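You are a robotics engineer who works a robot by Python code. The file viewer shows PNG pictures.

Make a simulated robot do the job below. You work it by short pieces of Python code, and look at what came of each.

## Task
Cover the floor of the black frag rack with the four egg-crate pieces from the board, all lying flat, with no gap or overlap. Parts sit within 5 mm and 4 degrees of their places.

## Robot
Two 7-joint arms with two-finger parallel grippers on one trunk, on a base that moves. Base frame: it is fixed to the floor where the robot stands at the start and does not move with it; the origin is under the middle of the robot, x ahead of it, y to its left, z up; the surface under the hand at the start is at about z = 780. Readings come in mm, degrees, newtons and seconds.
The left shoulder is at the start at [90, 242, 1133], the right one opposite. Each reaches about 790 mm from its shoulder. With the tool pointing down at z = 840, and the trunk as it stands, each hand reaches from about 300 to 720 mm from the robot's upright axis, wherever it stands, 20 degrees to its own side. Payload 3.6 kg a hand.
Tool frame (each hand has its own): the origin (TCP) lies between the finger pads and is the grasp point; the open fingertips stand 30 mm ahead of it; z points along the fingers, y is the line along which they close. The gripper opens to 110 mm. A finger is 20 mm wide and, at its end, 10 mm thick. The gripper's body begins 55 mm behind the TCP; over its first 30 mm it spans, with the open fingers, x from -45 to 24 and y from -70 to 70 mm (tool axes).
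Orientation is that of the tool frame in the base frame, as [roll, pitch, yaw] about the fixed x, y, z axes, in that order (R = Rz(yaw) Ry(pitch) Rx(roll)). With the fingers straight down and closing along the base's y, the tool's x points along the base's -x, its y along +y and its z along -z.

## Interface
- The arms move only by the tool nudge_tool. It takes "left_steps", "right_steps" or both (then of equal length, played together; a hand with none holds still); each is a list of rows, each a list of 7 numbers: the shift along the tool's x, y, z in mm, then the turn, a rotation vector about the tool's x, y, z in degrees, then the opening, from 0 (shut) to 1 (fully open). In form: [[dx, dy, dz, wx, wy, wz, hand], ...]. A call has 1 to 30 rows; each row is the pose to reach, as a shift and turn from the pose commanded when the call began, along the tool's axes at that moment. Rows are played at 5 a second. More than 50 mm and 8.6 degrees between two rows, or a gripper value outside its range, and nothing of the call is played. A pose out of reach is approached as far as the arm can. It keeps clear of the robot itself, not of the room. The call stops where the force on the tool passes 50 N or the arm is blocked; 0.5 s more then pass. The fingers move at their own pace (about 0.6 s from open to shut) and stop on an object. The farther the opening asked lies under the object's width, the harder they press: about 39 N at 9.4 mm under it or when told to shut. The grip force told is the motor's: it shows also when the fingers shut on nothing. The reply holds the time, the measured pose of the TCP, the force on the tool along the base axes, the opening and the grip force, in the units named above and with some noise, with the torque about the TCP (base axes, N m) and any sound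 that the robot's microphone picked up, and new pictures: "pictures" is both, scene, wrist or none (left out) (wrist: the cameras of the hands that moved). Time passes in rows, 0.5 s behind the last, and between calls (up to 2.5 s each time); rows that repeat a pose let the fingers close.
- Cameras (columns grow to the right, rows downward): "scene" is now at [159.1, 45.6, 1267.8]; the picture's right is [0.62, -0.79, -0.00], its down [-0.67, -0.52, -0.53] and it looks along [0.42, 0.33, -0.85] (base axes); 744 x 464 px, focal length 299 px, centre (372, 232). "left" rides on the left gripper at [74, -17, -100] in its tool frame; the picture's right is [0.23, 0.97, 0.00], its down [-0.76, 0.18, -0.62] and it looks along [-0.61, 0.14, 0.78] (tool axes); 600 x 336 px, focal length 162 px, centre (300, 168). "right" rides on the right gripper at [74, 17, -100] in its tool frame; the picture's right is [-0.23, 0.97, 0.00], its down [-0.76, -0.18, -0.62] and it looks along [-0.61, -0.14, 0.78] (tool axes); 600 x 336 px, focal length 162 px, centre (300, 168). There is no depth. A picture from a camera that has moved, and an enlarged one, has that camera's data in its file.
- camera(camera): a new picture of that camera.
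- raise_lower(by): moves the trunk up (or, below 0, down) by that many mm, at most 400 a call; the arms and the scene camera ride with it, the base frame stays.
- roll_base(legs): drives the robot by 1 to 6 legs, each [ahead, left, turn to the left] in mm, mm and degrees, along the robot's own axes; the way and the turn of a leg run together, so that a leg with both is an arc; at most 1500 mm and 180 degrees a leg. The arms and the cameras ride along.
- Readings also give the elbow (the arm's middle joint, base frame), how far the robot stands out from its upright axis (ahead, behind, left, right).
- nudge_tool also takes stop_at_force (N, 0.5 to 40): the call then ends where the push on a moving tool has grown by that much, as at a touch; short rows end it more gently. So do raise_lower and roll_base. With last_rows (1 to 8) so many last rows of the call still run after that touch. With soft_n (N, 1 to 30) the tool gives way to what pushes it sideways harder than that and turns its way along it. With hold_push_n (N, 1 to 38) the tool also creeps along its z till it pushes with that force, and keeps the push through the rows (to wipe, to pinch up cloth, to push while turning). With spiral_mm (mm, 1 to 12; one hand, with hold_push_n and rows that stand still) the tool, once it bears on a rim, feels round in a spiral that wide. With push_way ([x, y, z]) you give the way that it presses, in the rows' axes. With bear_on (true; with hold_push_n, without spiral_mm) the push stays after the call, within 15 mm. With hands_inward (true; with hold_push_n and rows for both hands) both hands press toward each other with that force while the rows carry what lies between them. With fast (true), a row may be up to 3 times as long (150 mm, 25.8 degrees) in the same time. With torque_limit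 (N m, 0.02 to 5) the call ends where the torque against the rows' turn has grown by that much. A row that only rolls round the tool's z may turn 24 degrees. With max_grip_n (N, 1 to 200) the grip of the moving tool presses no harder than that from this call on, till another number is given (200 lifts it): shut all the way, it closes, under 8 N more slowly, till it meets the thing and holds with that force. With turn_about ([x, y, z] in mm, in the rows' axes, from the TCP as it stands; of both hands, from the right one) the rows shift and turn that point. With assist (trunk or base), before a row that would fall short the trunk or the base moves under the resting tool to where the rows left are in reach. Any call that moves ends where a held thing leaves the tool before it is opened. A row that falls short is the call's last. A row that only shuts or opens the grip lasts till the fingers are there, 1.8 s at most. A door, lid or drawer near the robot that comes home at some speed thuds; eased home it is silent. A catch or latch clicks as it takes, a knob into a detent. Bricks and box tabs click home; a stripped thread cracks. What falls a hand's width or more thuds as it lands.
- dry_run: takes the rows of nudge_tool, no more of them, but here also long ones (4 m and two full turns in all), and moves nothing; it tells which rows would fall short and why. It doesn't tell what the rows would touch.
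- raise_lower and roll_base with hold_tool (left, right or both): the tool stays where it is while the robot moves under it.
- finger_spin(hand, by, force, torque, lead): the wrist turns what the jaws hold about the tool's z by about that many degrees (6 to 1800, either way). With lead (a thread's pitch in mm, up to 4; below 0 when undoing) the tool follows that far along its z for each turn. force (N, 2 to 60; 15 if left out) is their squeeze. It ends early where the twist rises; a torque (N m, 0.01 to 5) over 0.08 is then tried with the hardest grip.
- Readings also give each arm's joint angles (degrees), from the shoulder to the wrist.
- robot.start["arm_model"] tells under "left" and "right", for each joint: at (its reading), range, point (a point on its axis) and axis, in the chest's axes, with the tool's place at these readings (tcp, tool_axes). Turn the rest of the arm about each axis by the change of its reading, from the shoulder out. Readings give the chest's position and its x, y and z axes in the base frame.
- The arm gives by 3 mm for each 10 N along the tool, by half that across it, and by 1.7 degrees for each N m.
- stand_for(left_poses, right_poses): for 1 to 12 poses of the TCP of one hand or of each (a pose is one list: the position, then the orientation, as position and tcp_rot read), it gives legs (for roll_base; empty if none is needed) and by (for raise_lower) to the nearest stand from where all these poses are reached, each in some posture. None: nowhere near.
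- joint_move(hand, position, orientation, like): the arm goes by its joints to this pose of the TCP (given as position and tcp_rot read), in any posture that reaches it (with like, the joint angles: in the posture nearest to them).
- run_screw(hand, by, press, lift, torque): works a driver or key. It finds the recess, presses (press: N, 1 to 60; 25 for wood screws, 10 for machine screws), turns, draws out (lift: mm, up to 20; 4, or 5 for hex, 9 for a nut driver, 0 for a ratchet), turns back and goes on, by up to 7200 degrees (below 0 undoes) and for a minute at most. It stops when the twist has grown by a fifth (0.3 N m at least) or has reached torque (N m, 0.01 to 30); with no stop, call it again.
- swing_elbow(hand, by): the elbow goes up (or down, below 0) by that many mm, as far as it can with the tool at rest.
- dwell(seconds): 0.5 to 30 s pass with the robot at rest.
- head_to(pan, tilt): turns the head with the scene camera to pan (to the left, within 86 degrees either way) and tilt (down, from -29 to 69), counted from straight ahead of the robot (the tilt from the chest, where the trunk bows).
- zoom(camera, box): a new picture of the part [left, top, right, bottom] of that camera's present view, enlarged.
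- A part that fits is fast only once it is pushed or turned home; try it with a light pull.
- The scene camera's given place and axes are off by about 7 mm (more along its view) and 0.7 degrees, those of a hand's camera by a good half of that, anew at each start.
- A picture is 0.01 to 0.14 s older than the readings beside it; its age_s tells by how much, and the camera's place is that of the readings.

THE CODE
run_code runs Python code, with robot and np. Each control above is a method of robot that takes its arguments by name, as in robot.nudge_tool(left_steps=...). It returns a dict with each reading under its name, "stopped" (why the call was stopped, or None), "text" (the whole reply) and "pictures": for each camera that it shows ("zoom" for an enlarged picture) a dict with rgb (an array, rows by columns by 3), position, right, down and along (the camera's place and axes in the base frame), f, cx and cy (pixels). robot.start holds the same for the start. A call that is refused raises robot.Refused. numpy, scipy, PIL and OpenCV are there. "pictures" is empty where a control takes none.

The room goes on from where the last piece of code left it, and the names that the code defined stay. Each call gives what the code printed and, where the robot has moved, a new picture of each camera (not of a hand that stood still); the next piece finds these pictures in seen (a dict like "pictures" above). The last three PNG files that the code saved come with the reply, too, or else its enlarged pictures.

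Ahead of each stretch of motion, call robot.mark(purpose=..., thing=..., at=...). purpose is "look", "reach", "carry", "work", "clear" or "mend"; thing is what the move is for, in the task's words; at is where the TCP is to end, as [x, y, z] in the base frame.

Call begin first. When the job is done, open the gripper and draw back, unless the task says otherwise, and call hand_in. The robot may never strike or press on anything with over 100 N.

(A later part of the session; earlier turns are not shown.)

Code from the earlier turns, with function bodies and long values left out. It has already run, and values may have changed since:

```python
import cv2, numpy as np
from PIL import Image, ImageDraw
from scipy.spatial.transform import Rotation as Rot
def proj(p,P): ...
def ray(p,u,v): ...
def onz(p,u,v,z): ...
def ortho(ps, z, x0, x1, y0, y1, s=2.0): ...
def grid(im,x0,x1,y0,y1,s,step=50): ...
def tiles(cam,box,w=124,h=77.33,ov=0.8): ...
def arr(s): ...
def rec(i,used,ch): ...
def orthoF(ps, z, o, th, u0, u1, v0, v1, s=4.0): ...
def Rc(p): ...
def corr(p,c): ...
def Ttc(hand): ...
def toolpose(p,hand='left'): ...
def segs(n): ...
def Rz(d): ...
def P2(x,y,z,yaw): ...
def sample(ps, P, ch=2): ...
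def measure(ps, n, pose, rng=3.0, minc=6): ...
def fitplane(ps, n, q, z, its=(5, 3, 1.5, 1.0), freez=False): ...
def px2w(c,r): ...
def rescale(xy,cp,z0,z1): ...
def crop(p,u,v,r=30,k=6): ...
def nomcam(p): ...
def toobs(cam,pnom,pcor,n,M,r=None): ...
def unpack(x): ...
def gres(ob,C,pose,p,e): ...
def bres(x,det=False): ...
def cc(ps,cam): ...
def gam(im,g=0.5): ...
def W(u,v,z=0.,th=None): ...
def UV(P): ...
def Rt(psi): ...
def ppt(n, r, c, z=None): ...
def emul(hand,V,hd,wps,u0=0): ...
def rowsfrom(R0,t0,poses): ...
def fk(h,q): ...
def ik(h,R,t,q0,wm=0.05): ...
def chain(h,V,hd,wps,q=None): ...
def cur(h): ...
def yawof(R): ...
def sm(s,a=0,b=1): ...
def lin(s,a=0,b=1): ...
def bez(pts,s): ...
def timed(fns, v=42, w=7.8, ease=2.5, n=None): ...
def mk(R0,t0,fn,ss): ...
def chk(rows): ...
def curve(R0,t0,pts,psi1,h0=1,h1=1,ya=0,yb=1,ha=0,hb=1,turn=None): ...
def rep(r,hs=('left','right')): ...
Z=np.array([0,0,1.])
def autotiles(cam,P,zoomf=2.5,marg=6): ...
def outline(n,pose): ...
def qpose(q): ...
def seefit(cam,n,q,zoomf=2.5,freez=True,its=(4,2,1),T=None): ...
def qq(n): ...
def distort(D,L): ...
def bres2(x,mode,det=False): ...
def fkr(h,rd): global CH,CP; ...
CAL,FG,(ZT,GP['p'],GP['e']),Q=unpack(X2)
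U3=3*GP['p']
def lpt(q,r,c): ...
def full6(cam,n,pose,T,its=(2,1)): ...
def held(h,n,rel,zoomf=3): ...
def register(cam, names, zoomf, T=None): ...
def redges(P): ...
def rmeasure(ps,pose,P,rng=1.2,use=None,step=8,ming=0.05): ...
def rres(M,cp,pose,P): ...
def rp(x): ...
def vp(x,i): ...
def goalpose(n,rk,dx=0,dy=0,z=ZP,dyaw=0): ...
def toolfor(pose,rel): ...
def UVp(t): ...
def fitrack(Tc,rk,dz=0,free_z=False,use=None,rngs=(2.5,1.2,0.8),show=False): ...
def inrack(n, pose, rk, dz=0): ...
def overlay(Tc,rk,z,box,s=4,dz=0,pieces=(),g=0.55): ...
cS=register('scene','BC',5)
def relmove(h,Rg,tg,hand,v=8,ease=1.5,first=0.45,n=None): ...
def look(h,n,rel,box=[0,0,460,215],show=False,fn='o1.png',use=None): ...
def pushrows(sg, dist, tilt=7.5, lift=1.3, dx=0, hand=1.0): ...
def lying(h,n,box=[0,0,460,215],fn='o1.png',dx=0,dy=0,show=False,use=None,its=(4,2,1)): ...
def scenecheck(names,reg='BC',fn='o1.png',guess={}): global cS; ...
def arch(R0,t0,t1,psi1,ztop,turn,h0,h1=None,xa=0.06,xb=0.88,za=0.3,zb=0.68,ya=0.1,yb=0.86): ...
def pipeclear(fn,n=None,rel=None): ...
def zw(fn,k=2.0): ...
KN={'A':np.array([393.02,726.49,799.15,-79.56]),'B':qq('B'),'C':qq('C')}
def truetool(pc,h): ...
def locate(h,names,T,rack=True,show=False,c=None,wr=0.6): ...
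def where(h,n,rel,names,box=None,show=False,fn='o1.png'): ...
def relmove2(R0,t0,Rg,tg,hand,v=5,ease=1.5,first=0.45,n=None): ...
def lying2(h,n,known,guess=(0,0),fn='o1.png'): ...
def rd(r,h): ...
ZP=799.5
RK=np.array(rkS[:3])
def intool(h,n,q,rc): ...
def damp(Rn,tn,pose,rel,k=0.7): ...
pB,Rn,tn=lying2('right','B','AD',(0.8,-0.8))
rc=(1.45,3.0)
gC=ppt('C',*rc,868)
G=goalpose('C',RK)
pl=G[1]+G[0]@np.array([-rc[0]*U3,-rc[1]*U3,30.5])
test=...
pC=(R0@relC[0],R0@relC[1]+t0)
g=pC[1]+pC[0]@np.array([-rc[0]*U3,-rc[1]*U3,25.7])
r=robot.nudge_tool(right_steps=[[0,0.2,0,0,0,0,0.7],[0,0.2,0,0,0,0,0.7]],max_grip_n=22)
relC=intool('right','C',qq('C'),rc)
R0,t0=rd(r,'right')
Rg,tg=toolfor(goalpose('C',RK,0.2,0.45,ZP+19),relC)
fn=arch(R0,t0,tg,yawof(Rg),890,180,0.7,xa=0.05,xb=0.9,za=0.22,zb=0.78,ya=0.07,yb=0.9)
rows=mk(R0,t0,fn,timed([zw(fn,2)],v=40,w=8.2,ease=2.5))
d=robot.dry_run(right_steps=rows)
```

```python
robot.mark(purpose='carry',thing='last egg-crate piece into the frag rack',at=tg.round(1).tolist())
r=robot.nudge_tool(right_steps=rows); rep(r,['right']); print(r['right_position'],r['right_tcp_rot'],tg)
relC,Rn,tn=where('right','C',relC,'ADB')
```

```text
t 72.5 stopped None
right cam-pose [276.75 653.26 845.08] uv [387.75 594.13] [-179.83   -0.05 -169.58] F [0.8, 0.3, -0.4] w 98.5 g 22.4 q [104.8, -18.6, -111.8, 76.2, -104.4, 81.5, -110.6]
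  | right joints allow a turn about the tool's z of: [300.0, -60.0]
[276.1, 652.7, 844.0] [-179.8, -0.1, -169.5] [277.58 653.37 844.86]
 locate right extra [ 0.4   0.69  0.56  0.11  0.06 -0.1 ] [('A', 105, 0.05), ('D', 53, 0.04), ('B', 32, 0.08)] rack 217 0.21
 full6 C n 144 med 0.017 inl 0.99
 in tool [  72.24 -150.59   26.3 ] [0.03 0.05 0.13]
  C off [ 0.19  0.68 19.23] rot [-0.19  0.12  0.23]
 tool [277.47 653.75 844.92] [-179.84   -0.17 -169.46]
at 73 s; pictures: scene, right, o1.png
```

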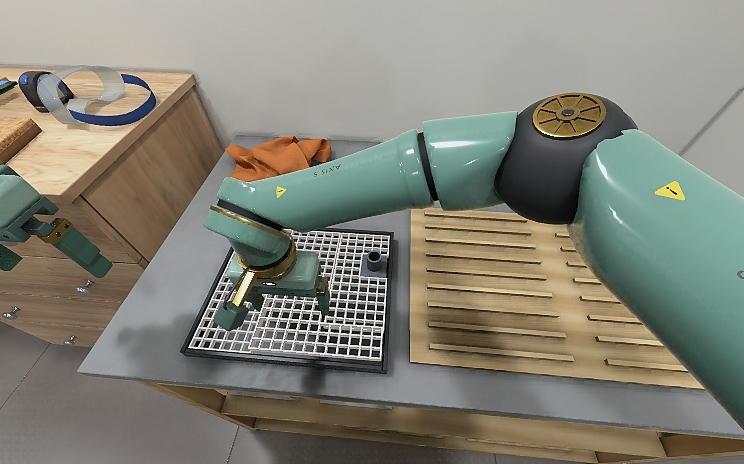

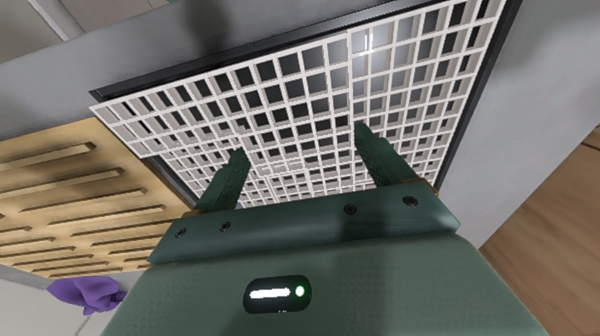

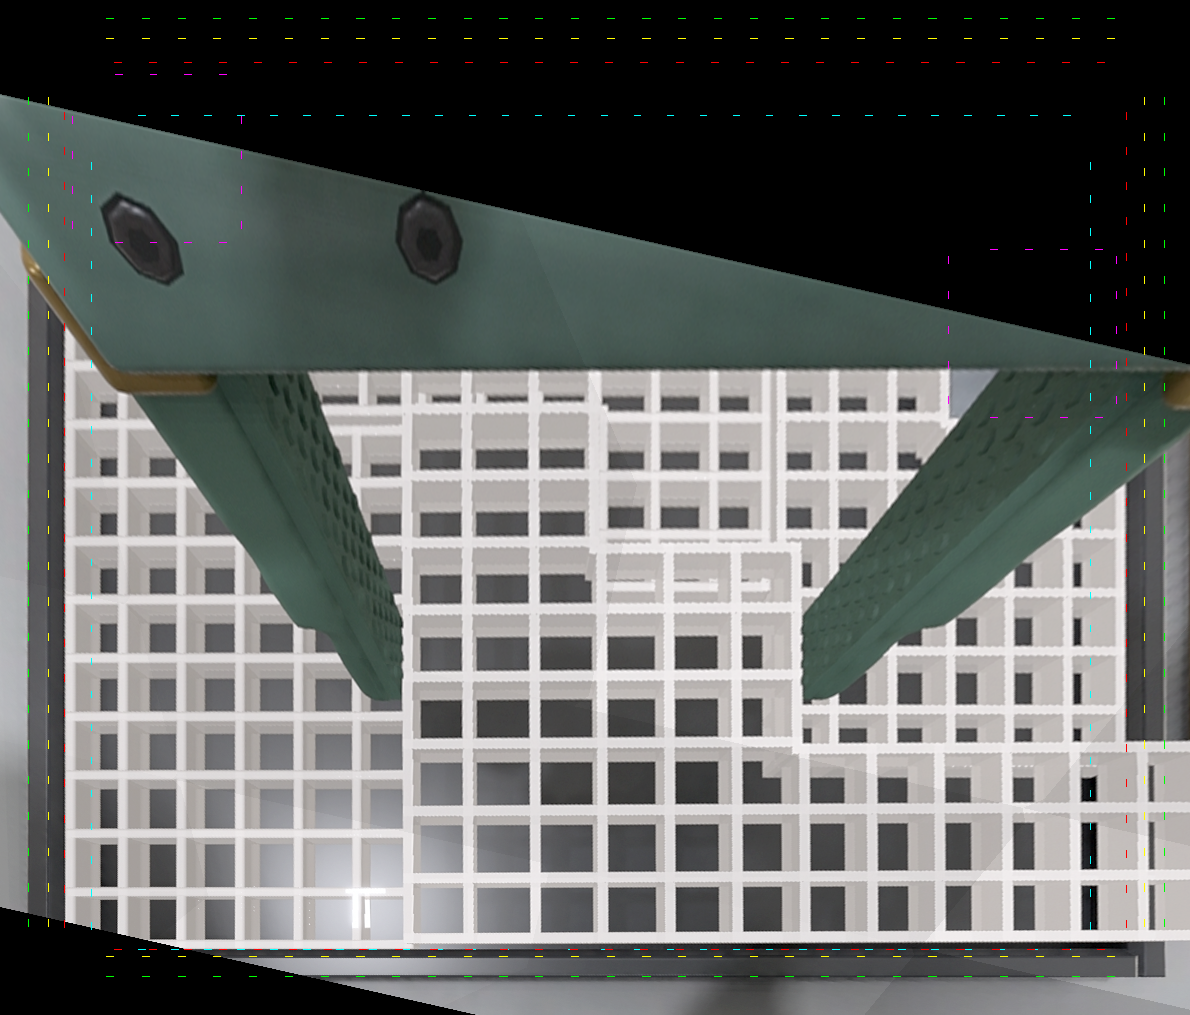

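```python
Rg,tg=damp(Rn,tn,goalpose('C',RK,-0.2,0.25,ZP+4.6),relC,0.6)
rows=relmove2(Rn,tn,Rg,tg,0.7,v=3.2,first=0.3); print(np.array(rows))
robot.mark(purpose='carry',thing='last egg-crate piece into its gap',at=tg.round(1).tolist())
r=robot.nudge_tool(right_steps=rows,stop_at_force=3); rep(r,['right']); print(r['right_position'],r['right_tcp_rot'],tg)
relC,Rn,tn=where('right','C',relC,'ADB')
```

```text
[[ 0.03 -0.06  0.85 -0.01 -0.01  0.01  0.7 ]
 [ 0.29 -0.51  3.37 -0.1  -0.06  0.12  0.7 ]
 [ 0.33 -0.58  5.94 -0.12 -0.07  0.14  0.7 ]
 [ 0.32 -0.57  8.51 -0.12 -0.07  0.14  0.7 ]
 [ 0.31 -0.56 11.08 -0.12 -0.07  0.14  0.7 ]
 [ 0.3  -0.56 13.65 -0.12 -0.07  0.14  0.7 ]
 [ 0.3  -0.55 14.51 -0.12 -0.07  0.14  0.7 ]]
t 74.4 stopped None
right cam-pose [277.14 652.01 830.1 ] uv [387.91 592.83] [-179.92   -0.1  -169.65] F [0.1, -2.9, 1.6] w 98.5 g 22.6 q [103.0, -18.9, -113.1, 75.4, -105.1, 80.2, -110.1]
  | right joints allow a turn about the tool's z of: [300.0, -60.0]
[277.6, 652.1, 829.6] [-179.8, -0.1, -169.6] [277.24 653.1  830.41]
 locate right extra [ 0.7   0.83  0.52  0.1  -0.04 -0.17] [('A', 98, 0.03), ('D', 51, 0.06), ('B', 19, 0.05)] rack 213 0.23
 full6 C n 144 med 0.019 inl 0.97
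 in tool [  72.25 -150.58   26.3 ] [0.04 0.07 0.12]
  C off [ 0.41 -0.54  4.41] rot [-0.22  0.15  0.14]
 tool [277.97 652.58 830.07] [-179.81   -0.23 -169.54]
at 74 s; pictures: scene, right, o1.png
```

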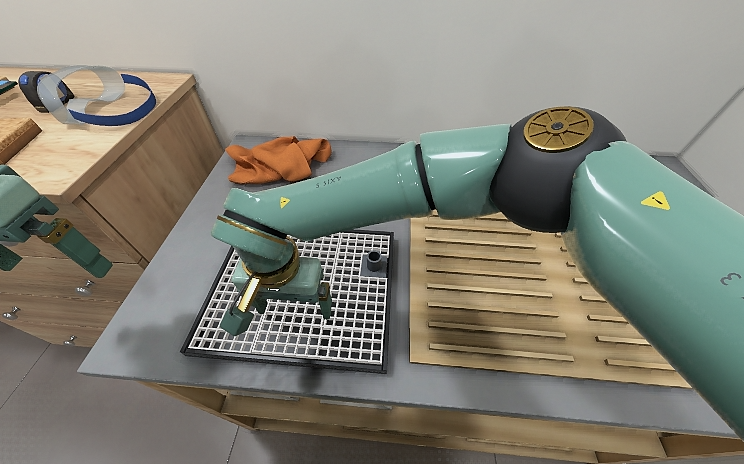

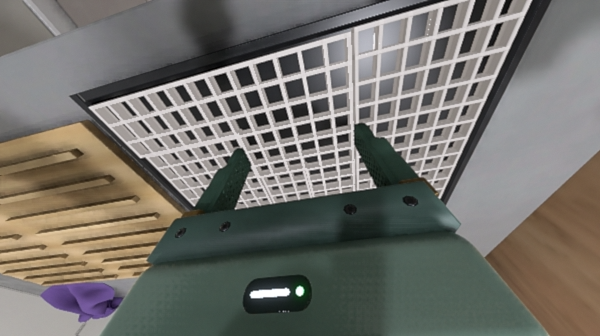

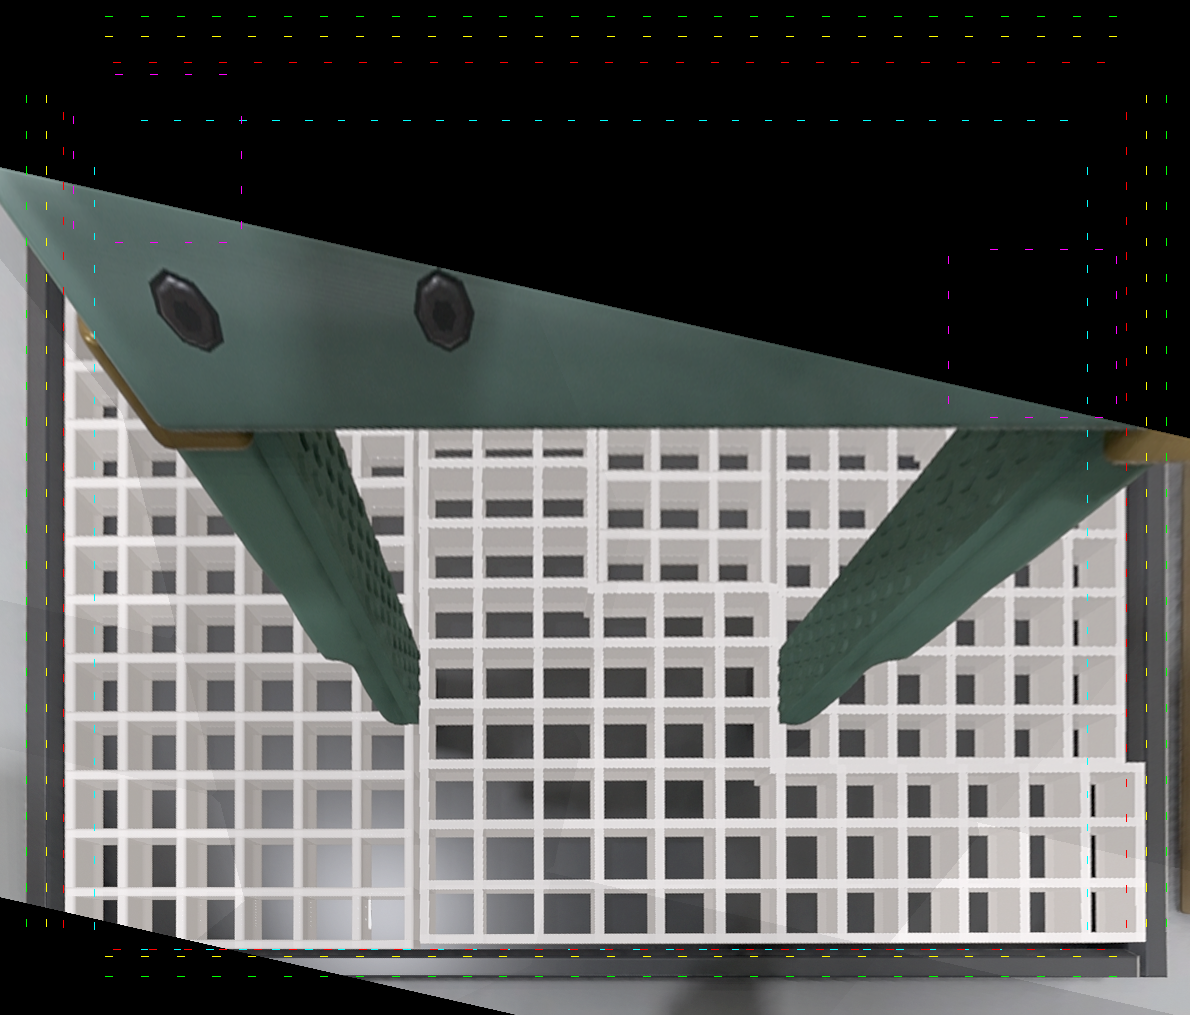

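```python
robot.mark(purpose='clear',thing='last egg-crate piece',at=(tn+25*Z).round(1).tolist())
r=robot.nudge_tool(right_steps=[[0,0,-0.6,0,0,0,0.97],[0,0,-0.8,0,0,0,0.97],[0,0,-3,0,0,0,1],[0,0,-12,0,0,0,1],[0,0,-25,0,0,0,1]]); rep(r,['right'])
pC,Rn,tn=lying2('right','C','ADB',(0.3,-0.3))
```

```text
t 76.1 stopped None
right cam-pose [277.12 654.56 856.17] uv [388.34 595.34] [-179.97    0.13 -169.58] F [0.0, 1.2, 0.2] w 109.8 g 0.0 q [106.2, -18.3, -111.0, 77.1, -103.8, 82.1, -110.4]
  | right joints allow a turn about the tool's z of: [310.0, -60.0]
 locate right extra [-0.76  0.17  1.05  0.07 -0.06 -0.  ] [('A', 100, 0.03), ('D', 72, 0.04), ('B', 54, 0.05)] rack 228 0.21
 full6 C n 147 med 0.027 inl 1.0
  C off [1.26 0.23 0.15] rot [ 0.08  0.08 -0.59]
at 76 s; pictures: scene, right, o1.png
```

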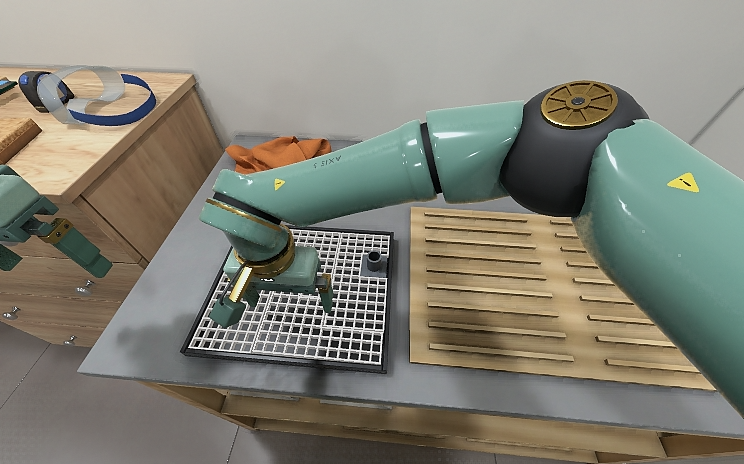

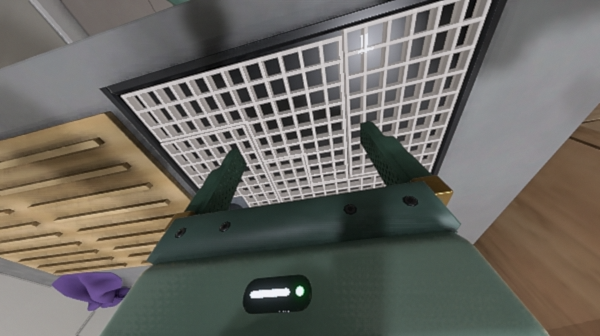

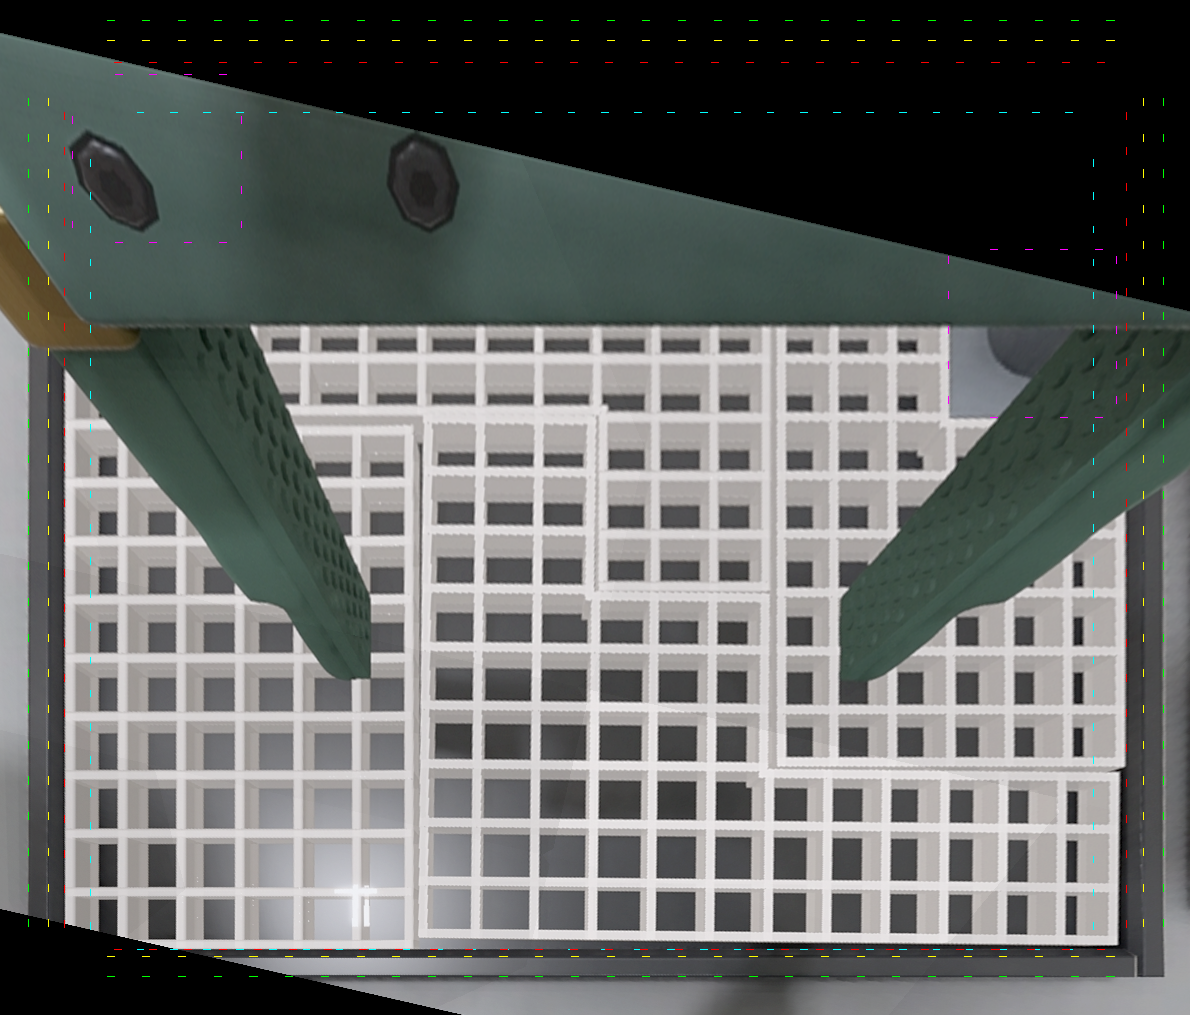

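```python
park=W(380,300,1020)
fn=curve(Rn,tn,[tn+90*Z,np.r_[(tn[:2]+park[:2])/2,park[2]],park],yawof(Rn)-25)
rows=mk(Rn,tn,fn,timed([fn],v=38,ease=3)); d=robot.dry_run(right_steps=rows); print(chk(rows),pipeclear(fn),d['text']); assert 'every row' in d['text']
robot.mark(purpose='clear',thing='frag rack',at=park.round(1).tolist())
r=robot.nudge_tool(right_steps=rows); rep(r)
Tn=tiles('scene',[170,210,405,385]); c=locate('scene','ADB',Tn,c=cS); Tc=[corr(p,c) for p in Tn]
rk=fitrack(Tc,RK)
sv=CAL['scene']; CAL['scene']=c
for n in 'ABCD':
    G=goalpose(n,RK); q,ob,_=seefit('scene',n,np.r_[G[1][:2],ZP,yawof(G[0])],T=Tn); p=full6('scene',n,P2(*q),Tn); inrack(n,p,rk)
CAL['scene']=sv
Image.fromarray(gam(orthoF(Tc,ZP,RK[:2],RK[2],-145,145,-170,170,3.5),0.8)).save('o1.png')
Image.fromarray(robot.zoom(camera='scene',box=[160,205,420,385])['pictures']['zoom']['rgb']).save('o2.png')
```

```text
(13, np.float64(36.5), np.float64(3.21)) 97.4 every row is in reach
t 79.1 stopped None
left cam-pose [193.59 898.33 987.24] uv [349.16 850.03] [ 179.9     0.09 -169.39] F [0.5, -0.6, 1.2] w 110.2 g 0.0 q [-2.0, 85.9, 25.2, 127.3, 139.2, -127.3, 81.6]
right cam-pose [ 318.74  360.41 1018.6 ] uv [377.37 298.46] [179.74  -0.02 165.37] F [0.4, 1.2, -1.1] w 109.8 g 0.1 q [129.2, 40.5, -104.8, 127.8, -100.1, 96.3, -101.0]
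  | right joints allow a turn about the tool's z of: [280.0, -70.0]
 locate scene extra [-0.09 -0.34 -0.12 -0.04  0.02  0.04] [('A', 144, 0.02), ('D', 146, 0.04), ('B', 144, 0.02)] rack 468 0.21
 rack [441.11 593.89] 10.42 dz 0.0 n 467 med 0.25
scene A [392.97 726.54 799.37 -79.56] n 144 / 144 med 0.01 inl 1.0 w 2.7
 full6 A n 144 med 0.008 inl 1.0
  A off [-1.    1.41 -0.27] rot [ 0.03 -0.03  0.01]
scene B [ 314.75  608.37  799.32 -169.72] n 144 / 144 med 0.012 inl 1.0 w 2.67
 full6 B n 144 med 0.01 inl 0.99
  B off [ 1.18 -0.59 -0.25] rot [-0.   -0.03 -0.14]
scene C [ 233.11  492.63  799.61 -170.17] n 147 / 147 med 0.011 inl 1.0 w 2.54
 full6 C n 147 med 0.011 inl 1.0
  C off [1.35 0.31 0.12] rot [-0.02 -0.   -0.59]
scene D [480.87 536.05 799.76 -79.56] n 146 / 147 med 0.014 inl 1.0 w 2.55
 full6 D n 146 med 0.013 inl 1.0
  D off [ 0.79 -1.26  0.24] rot [ 0.01 -0.    0.01]
at 79 s; pictures: scene, right, o1.png, o2.png
```

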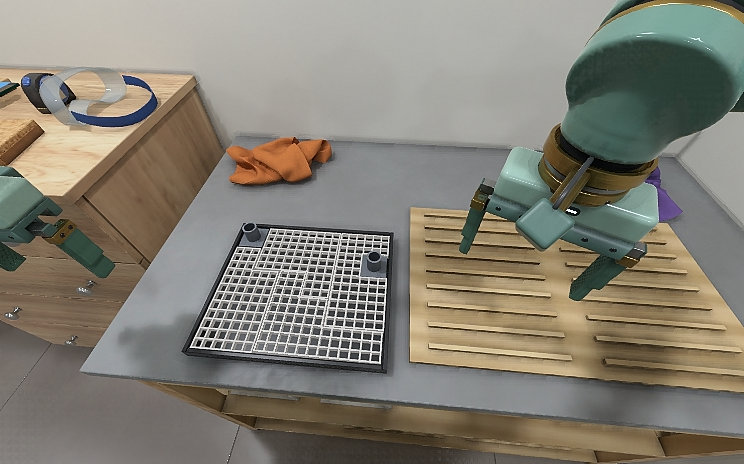

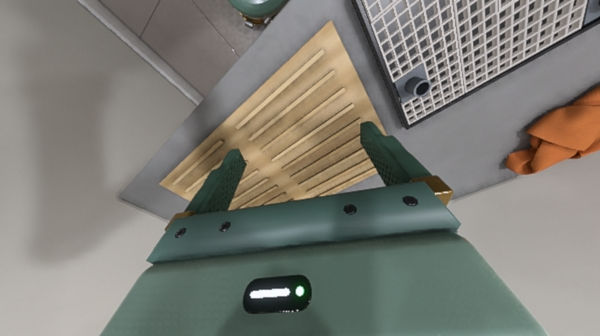

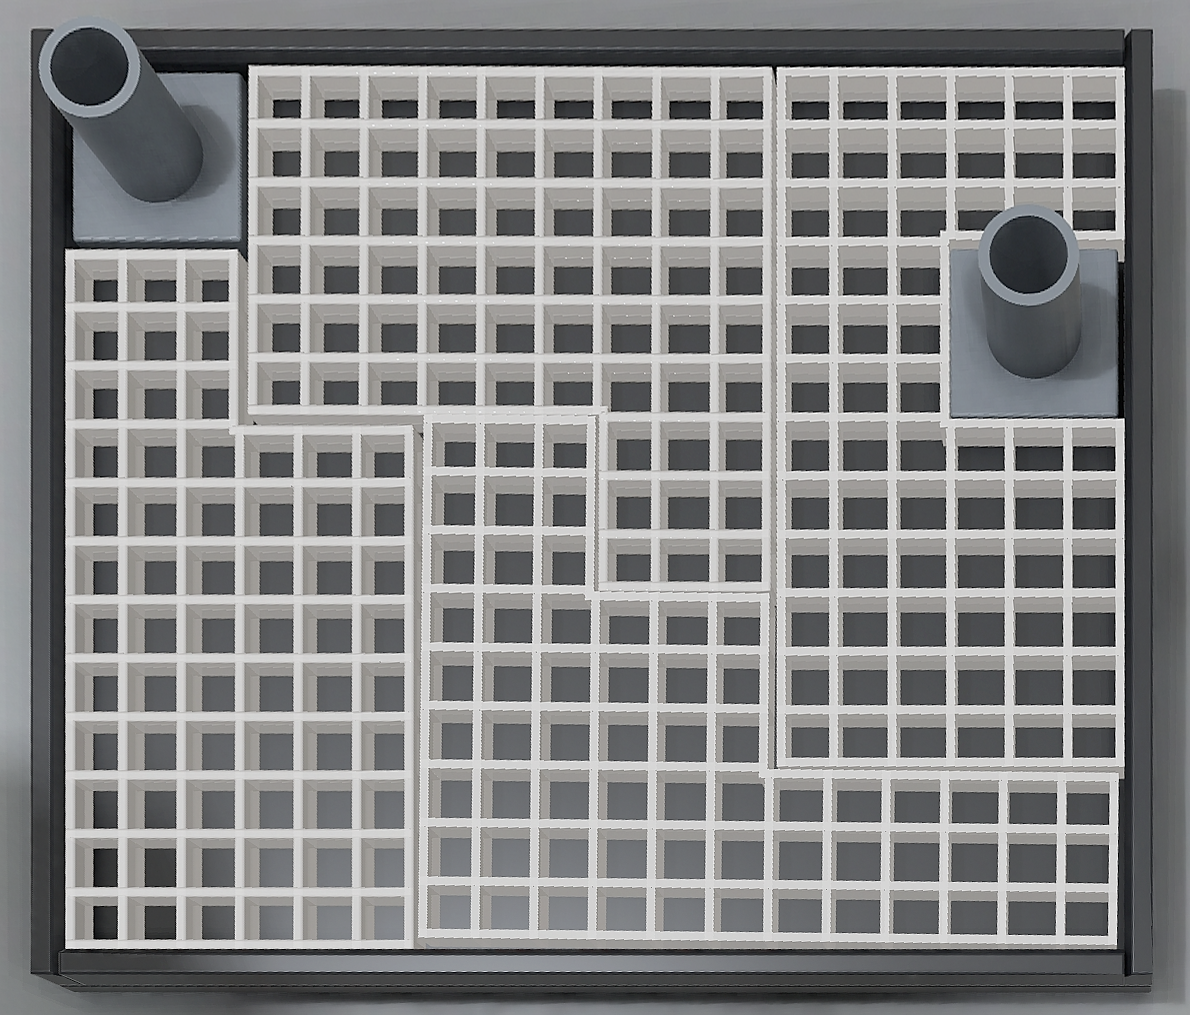

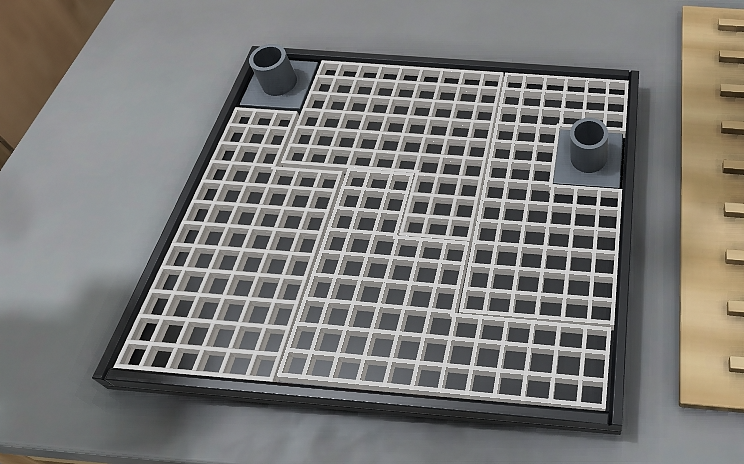

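Request:
hand_in()

```text
Handed in.
```

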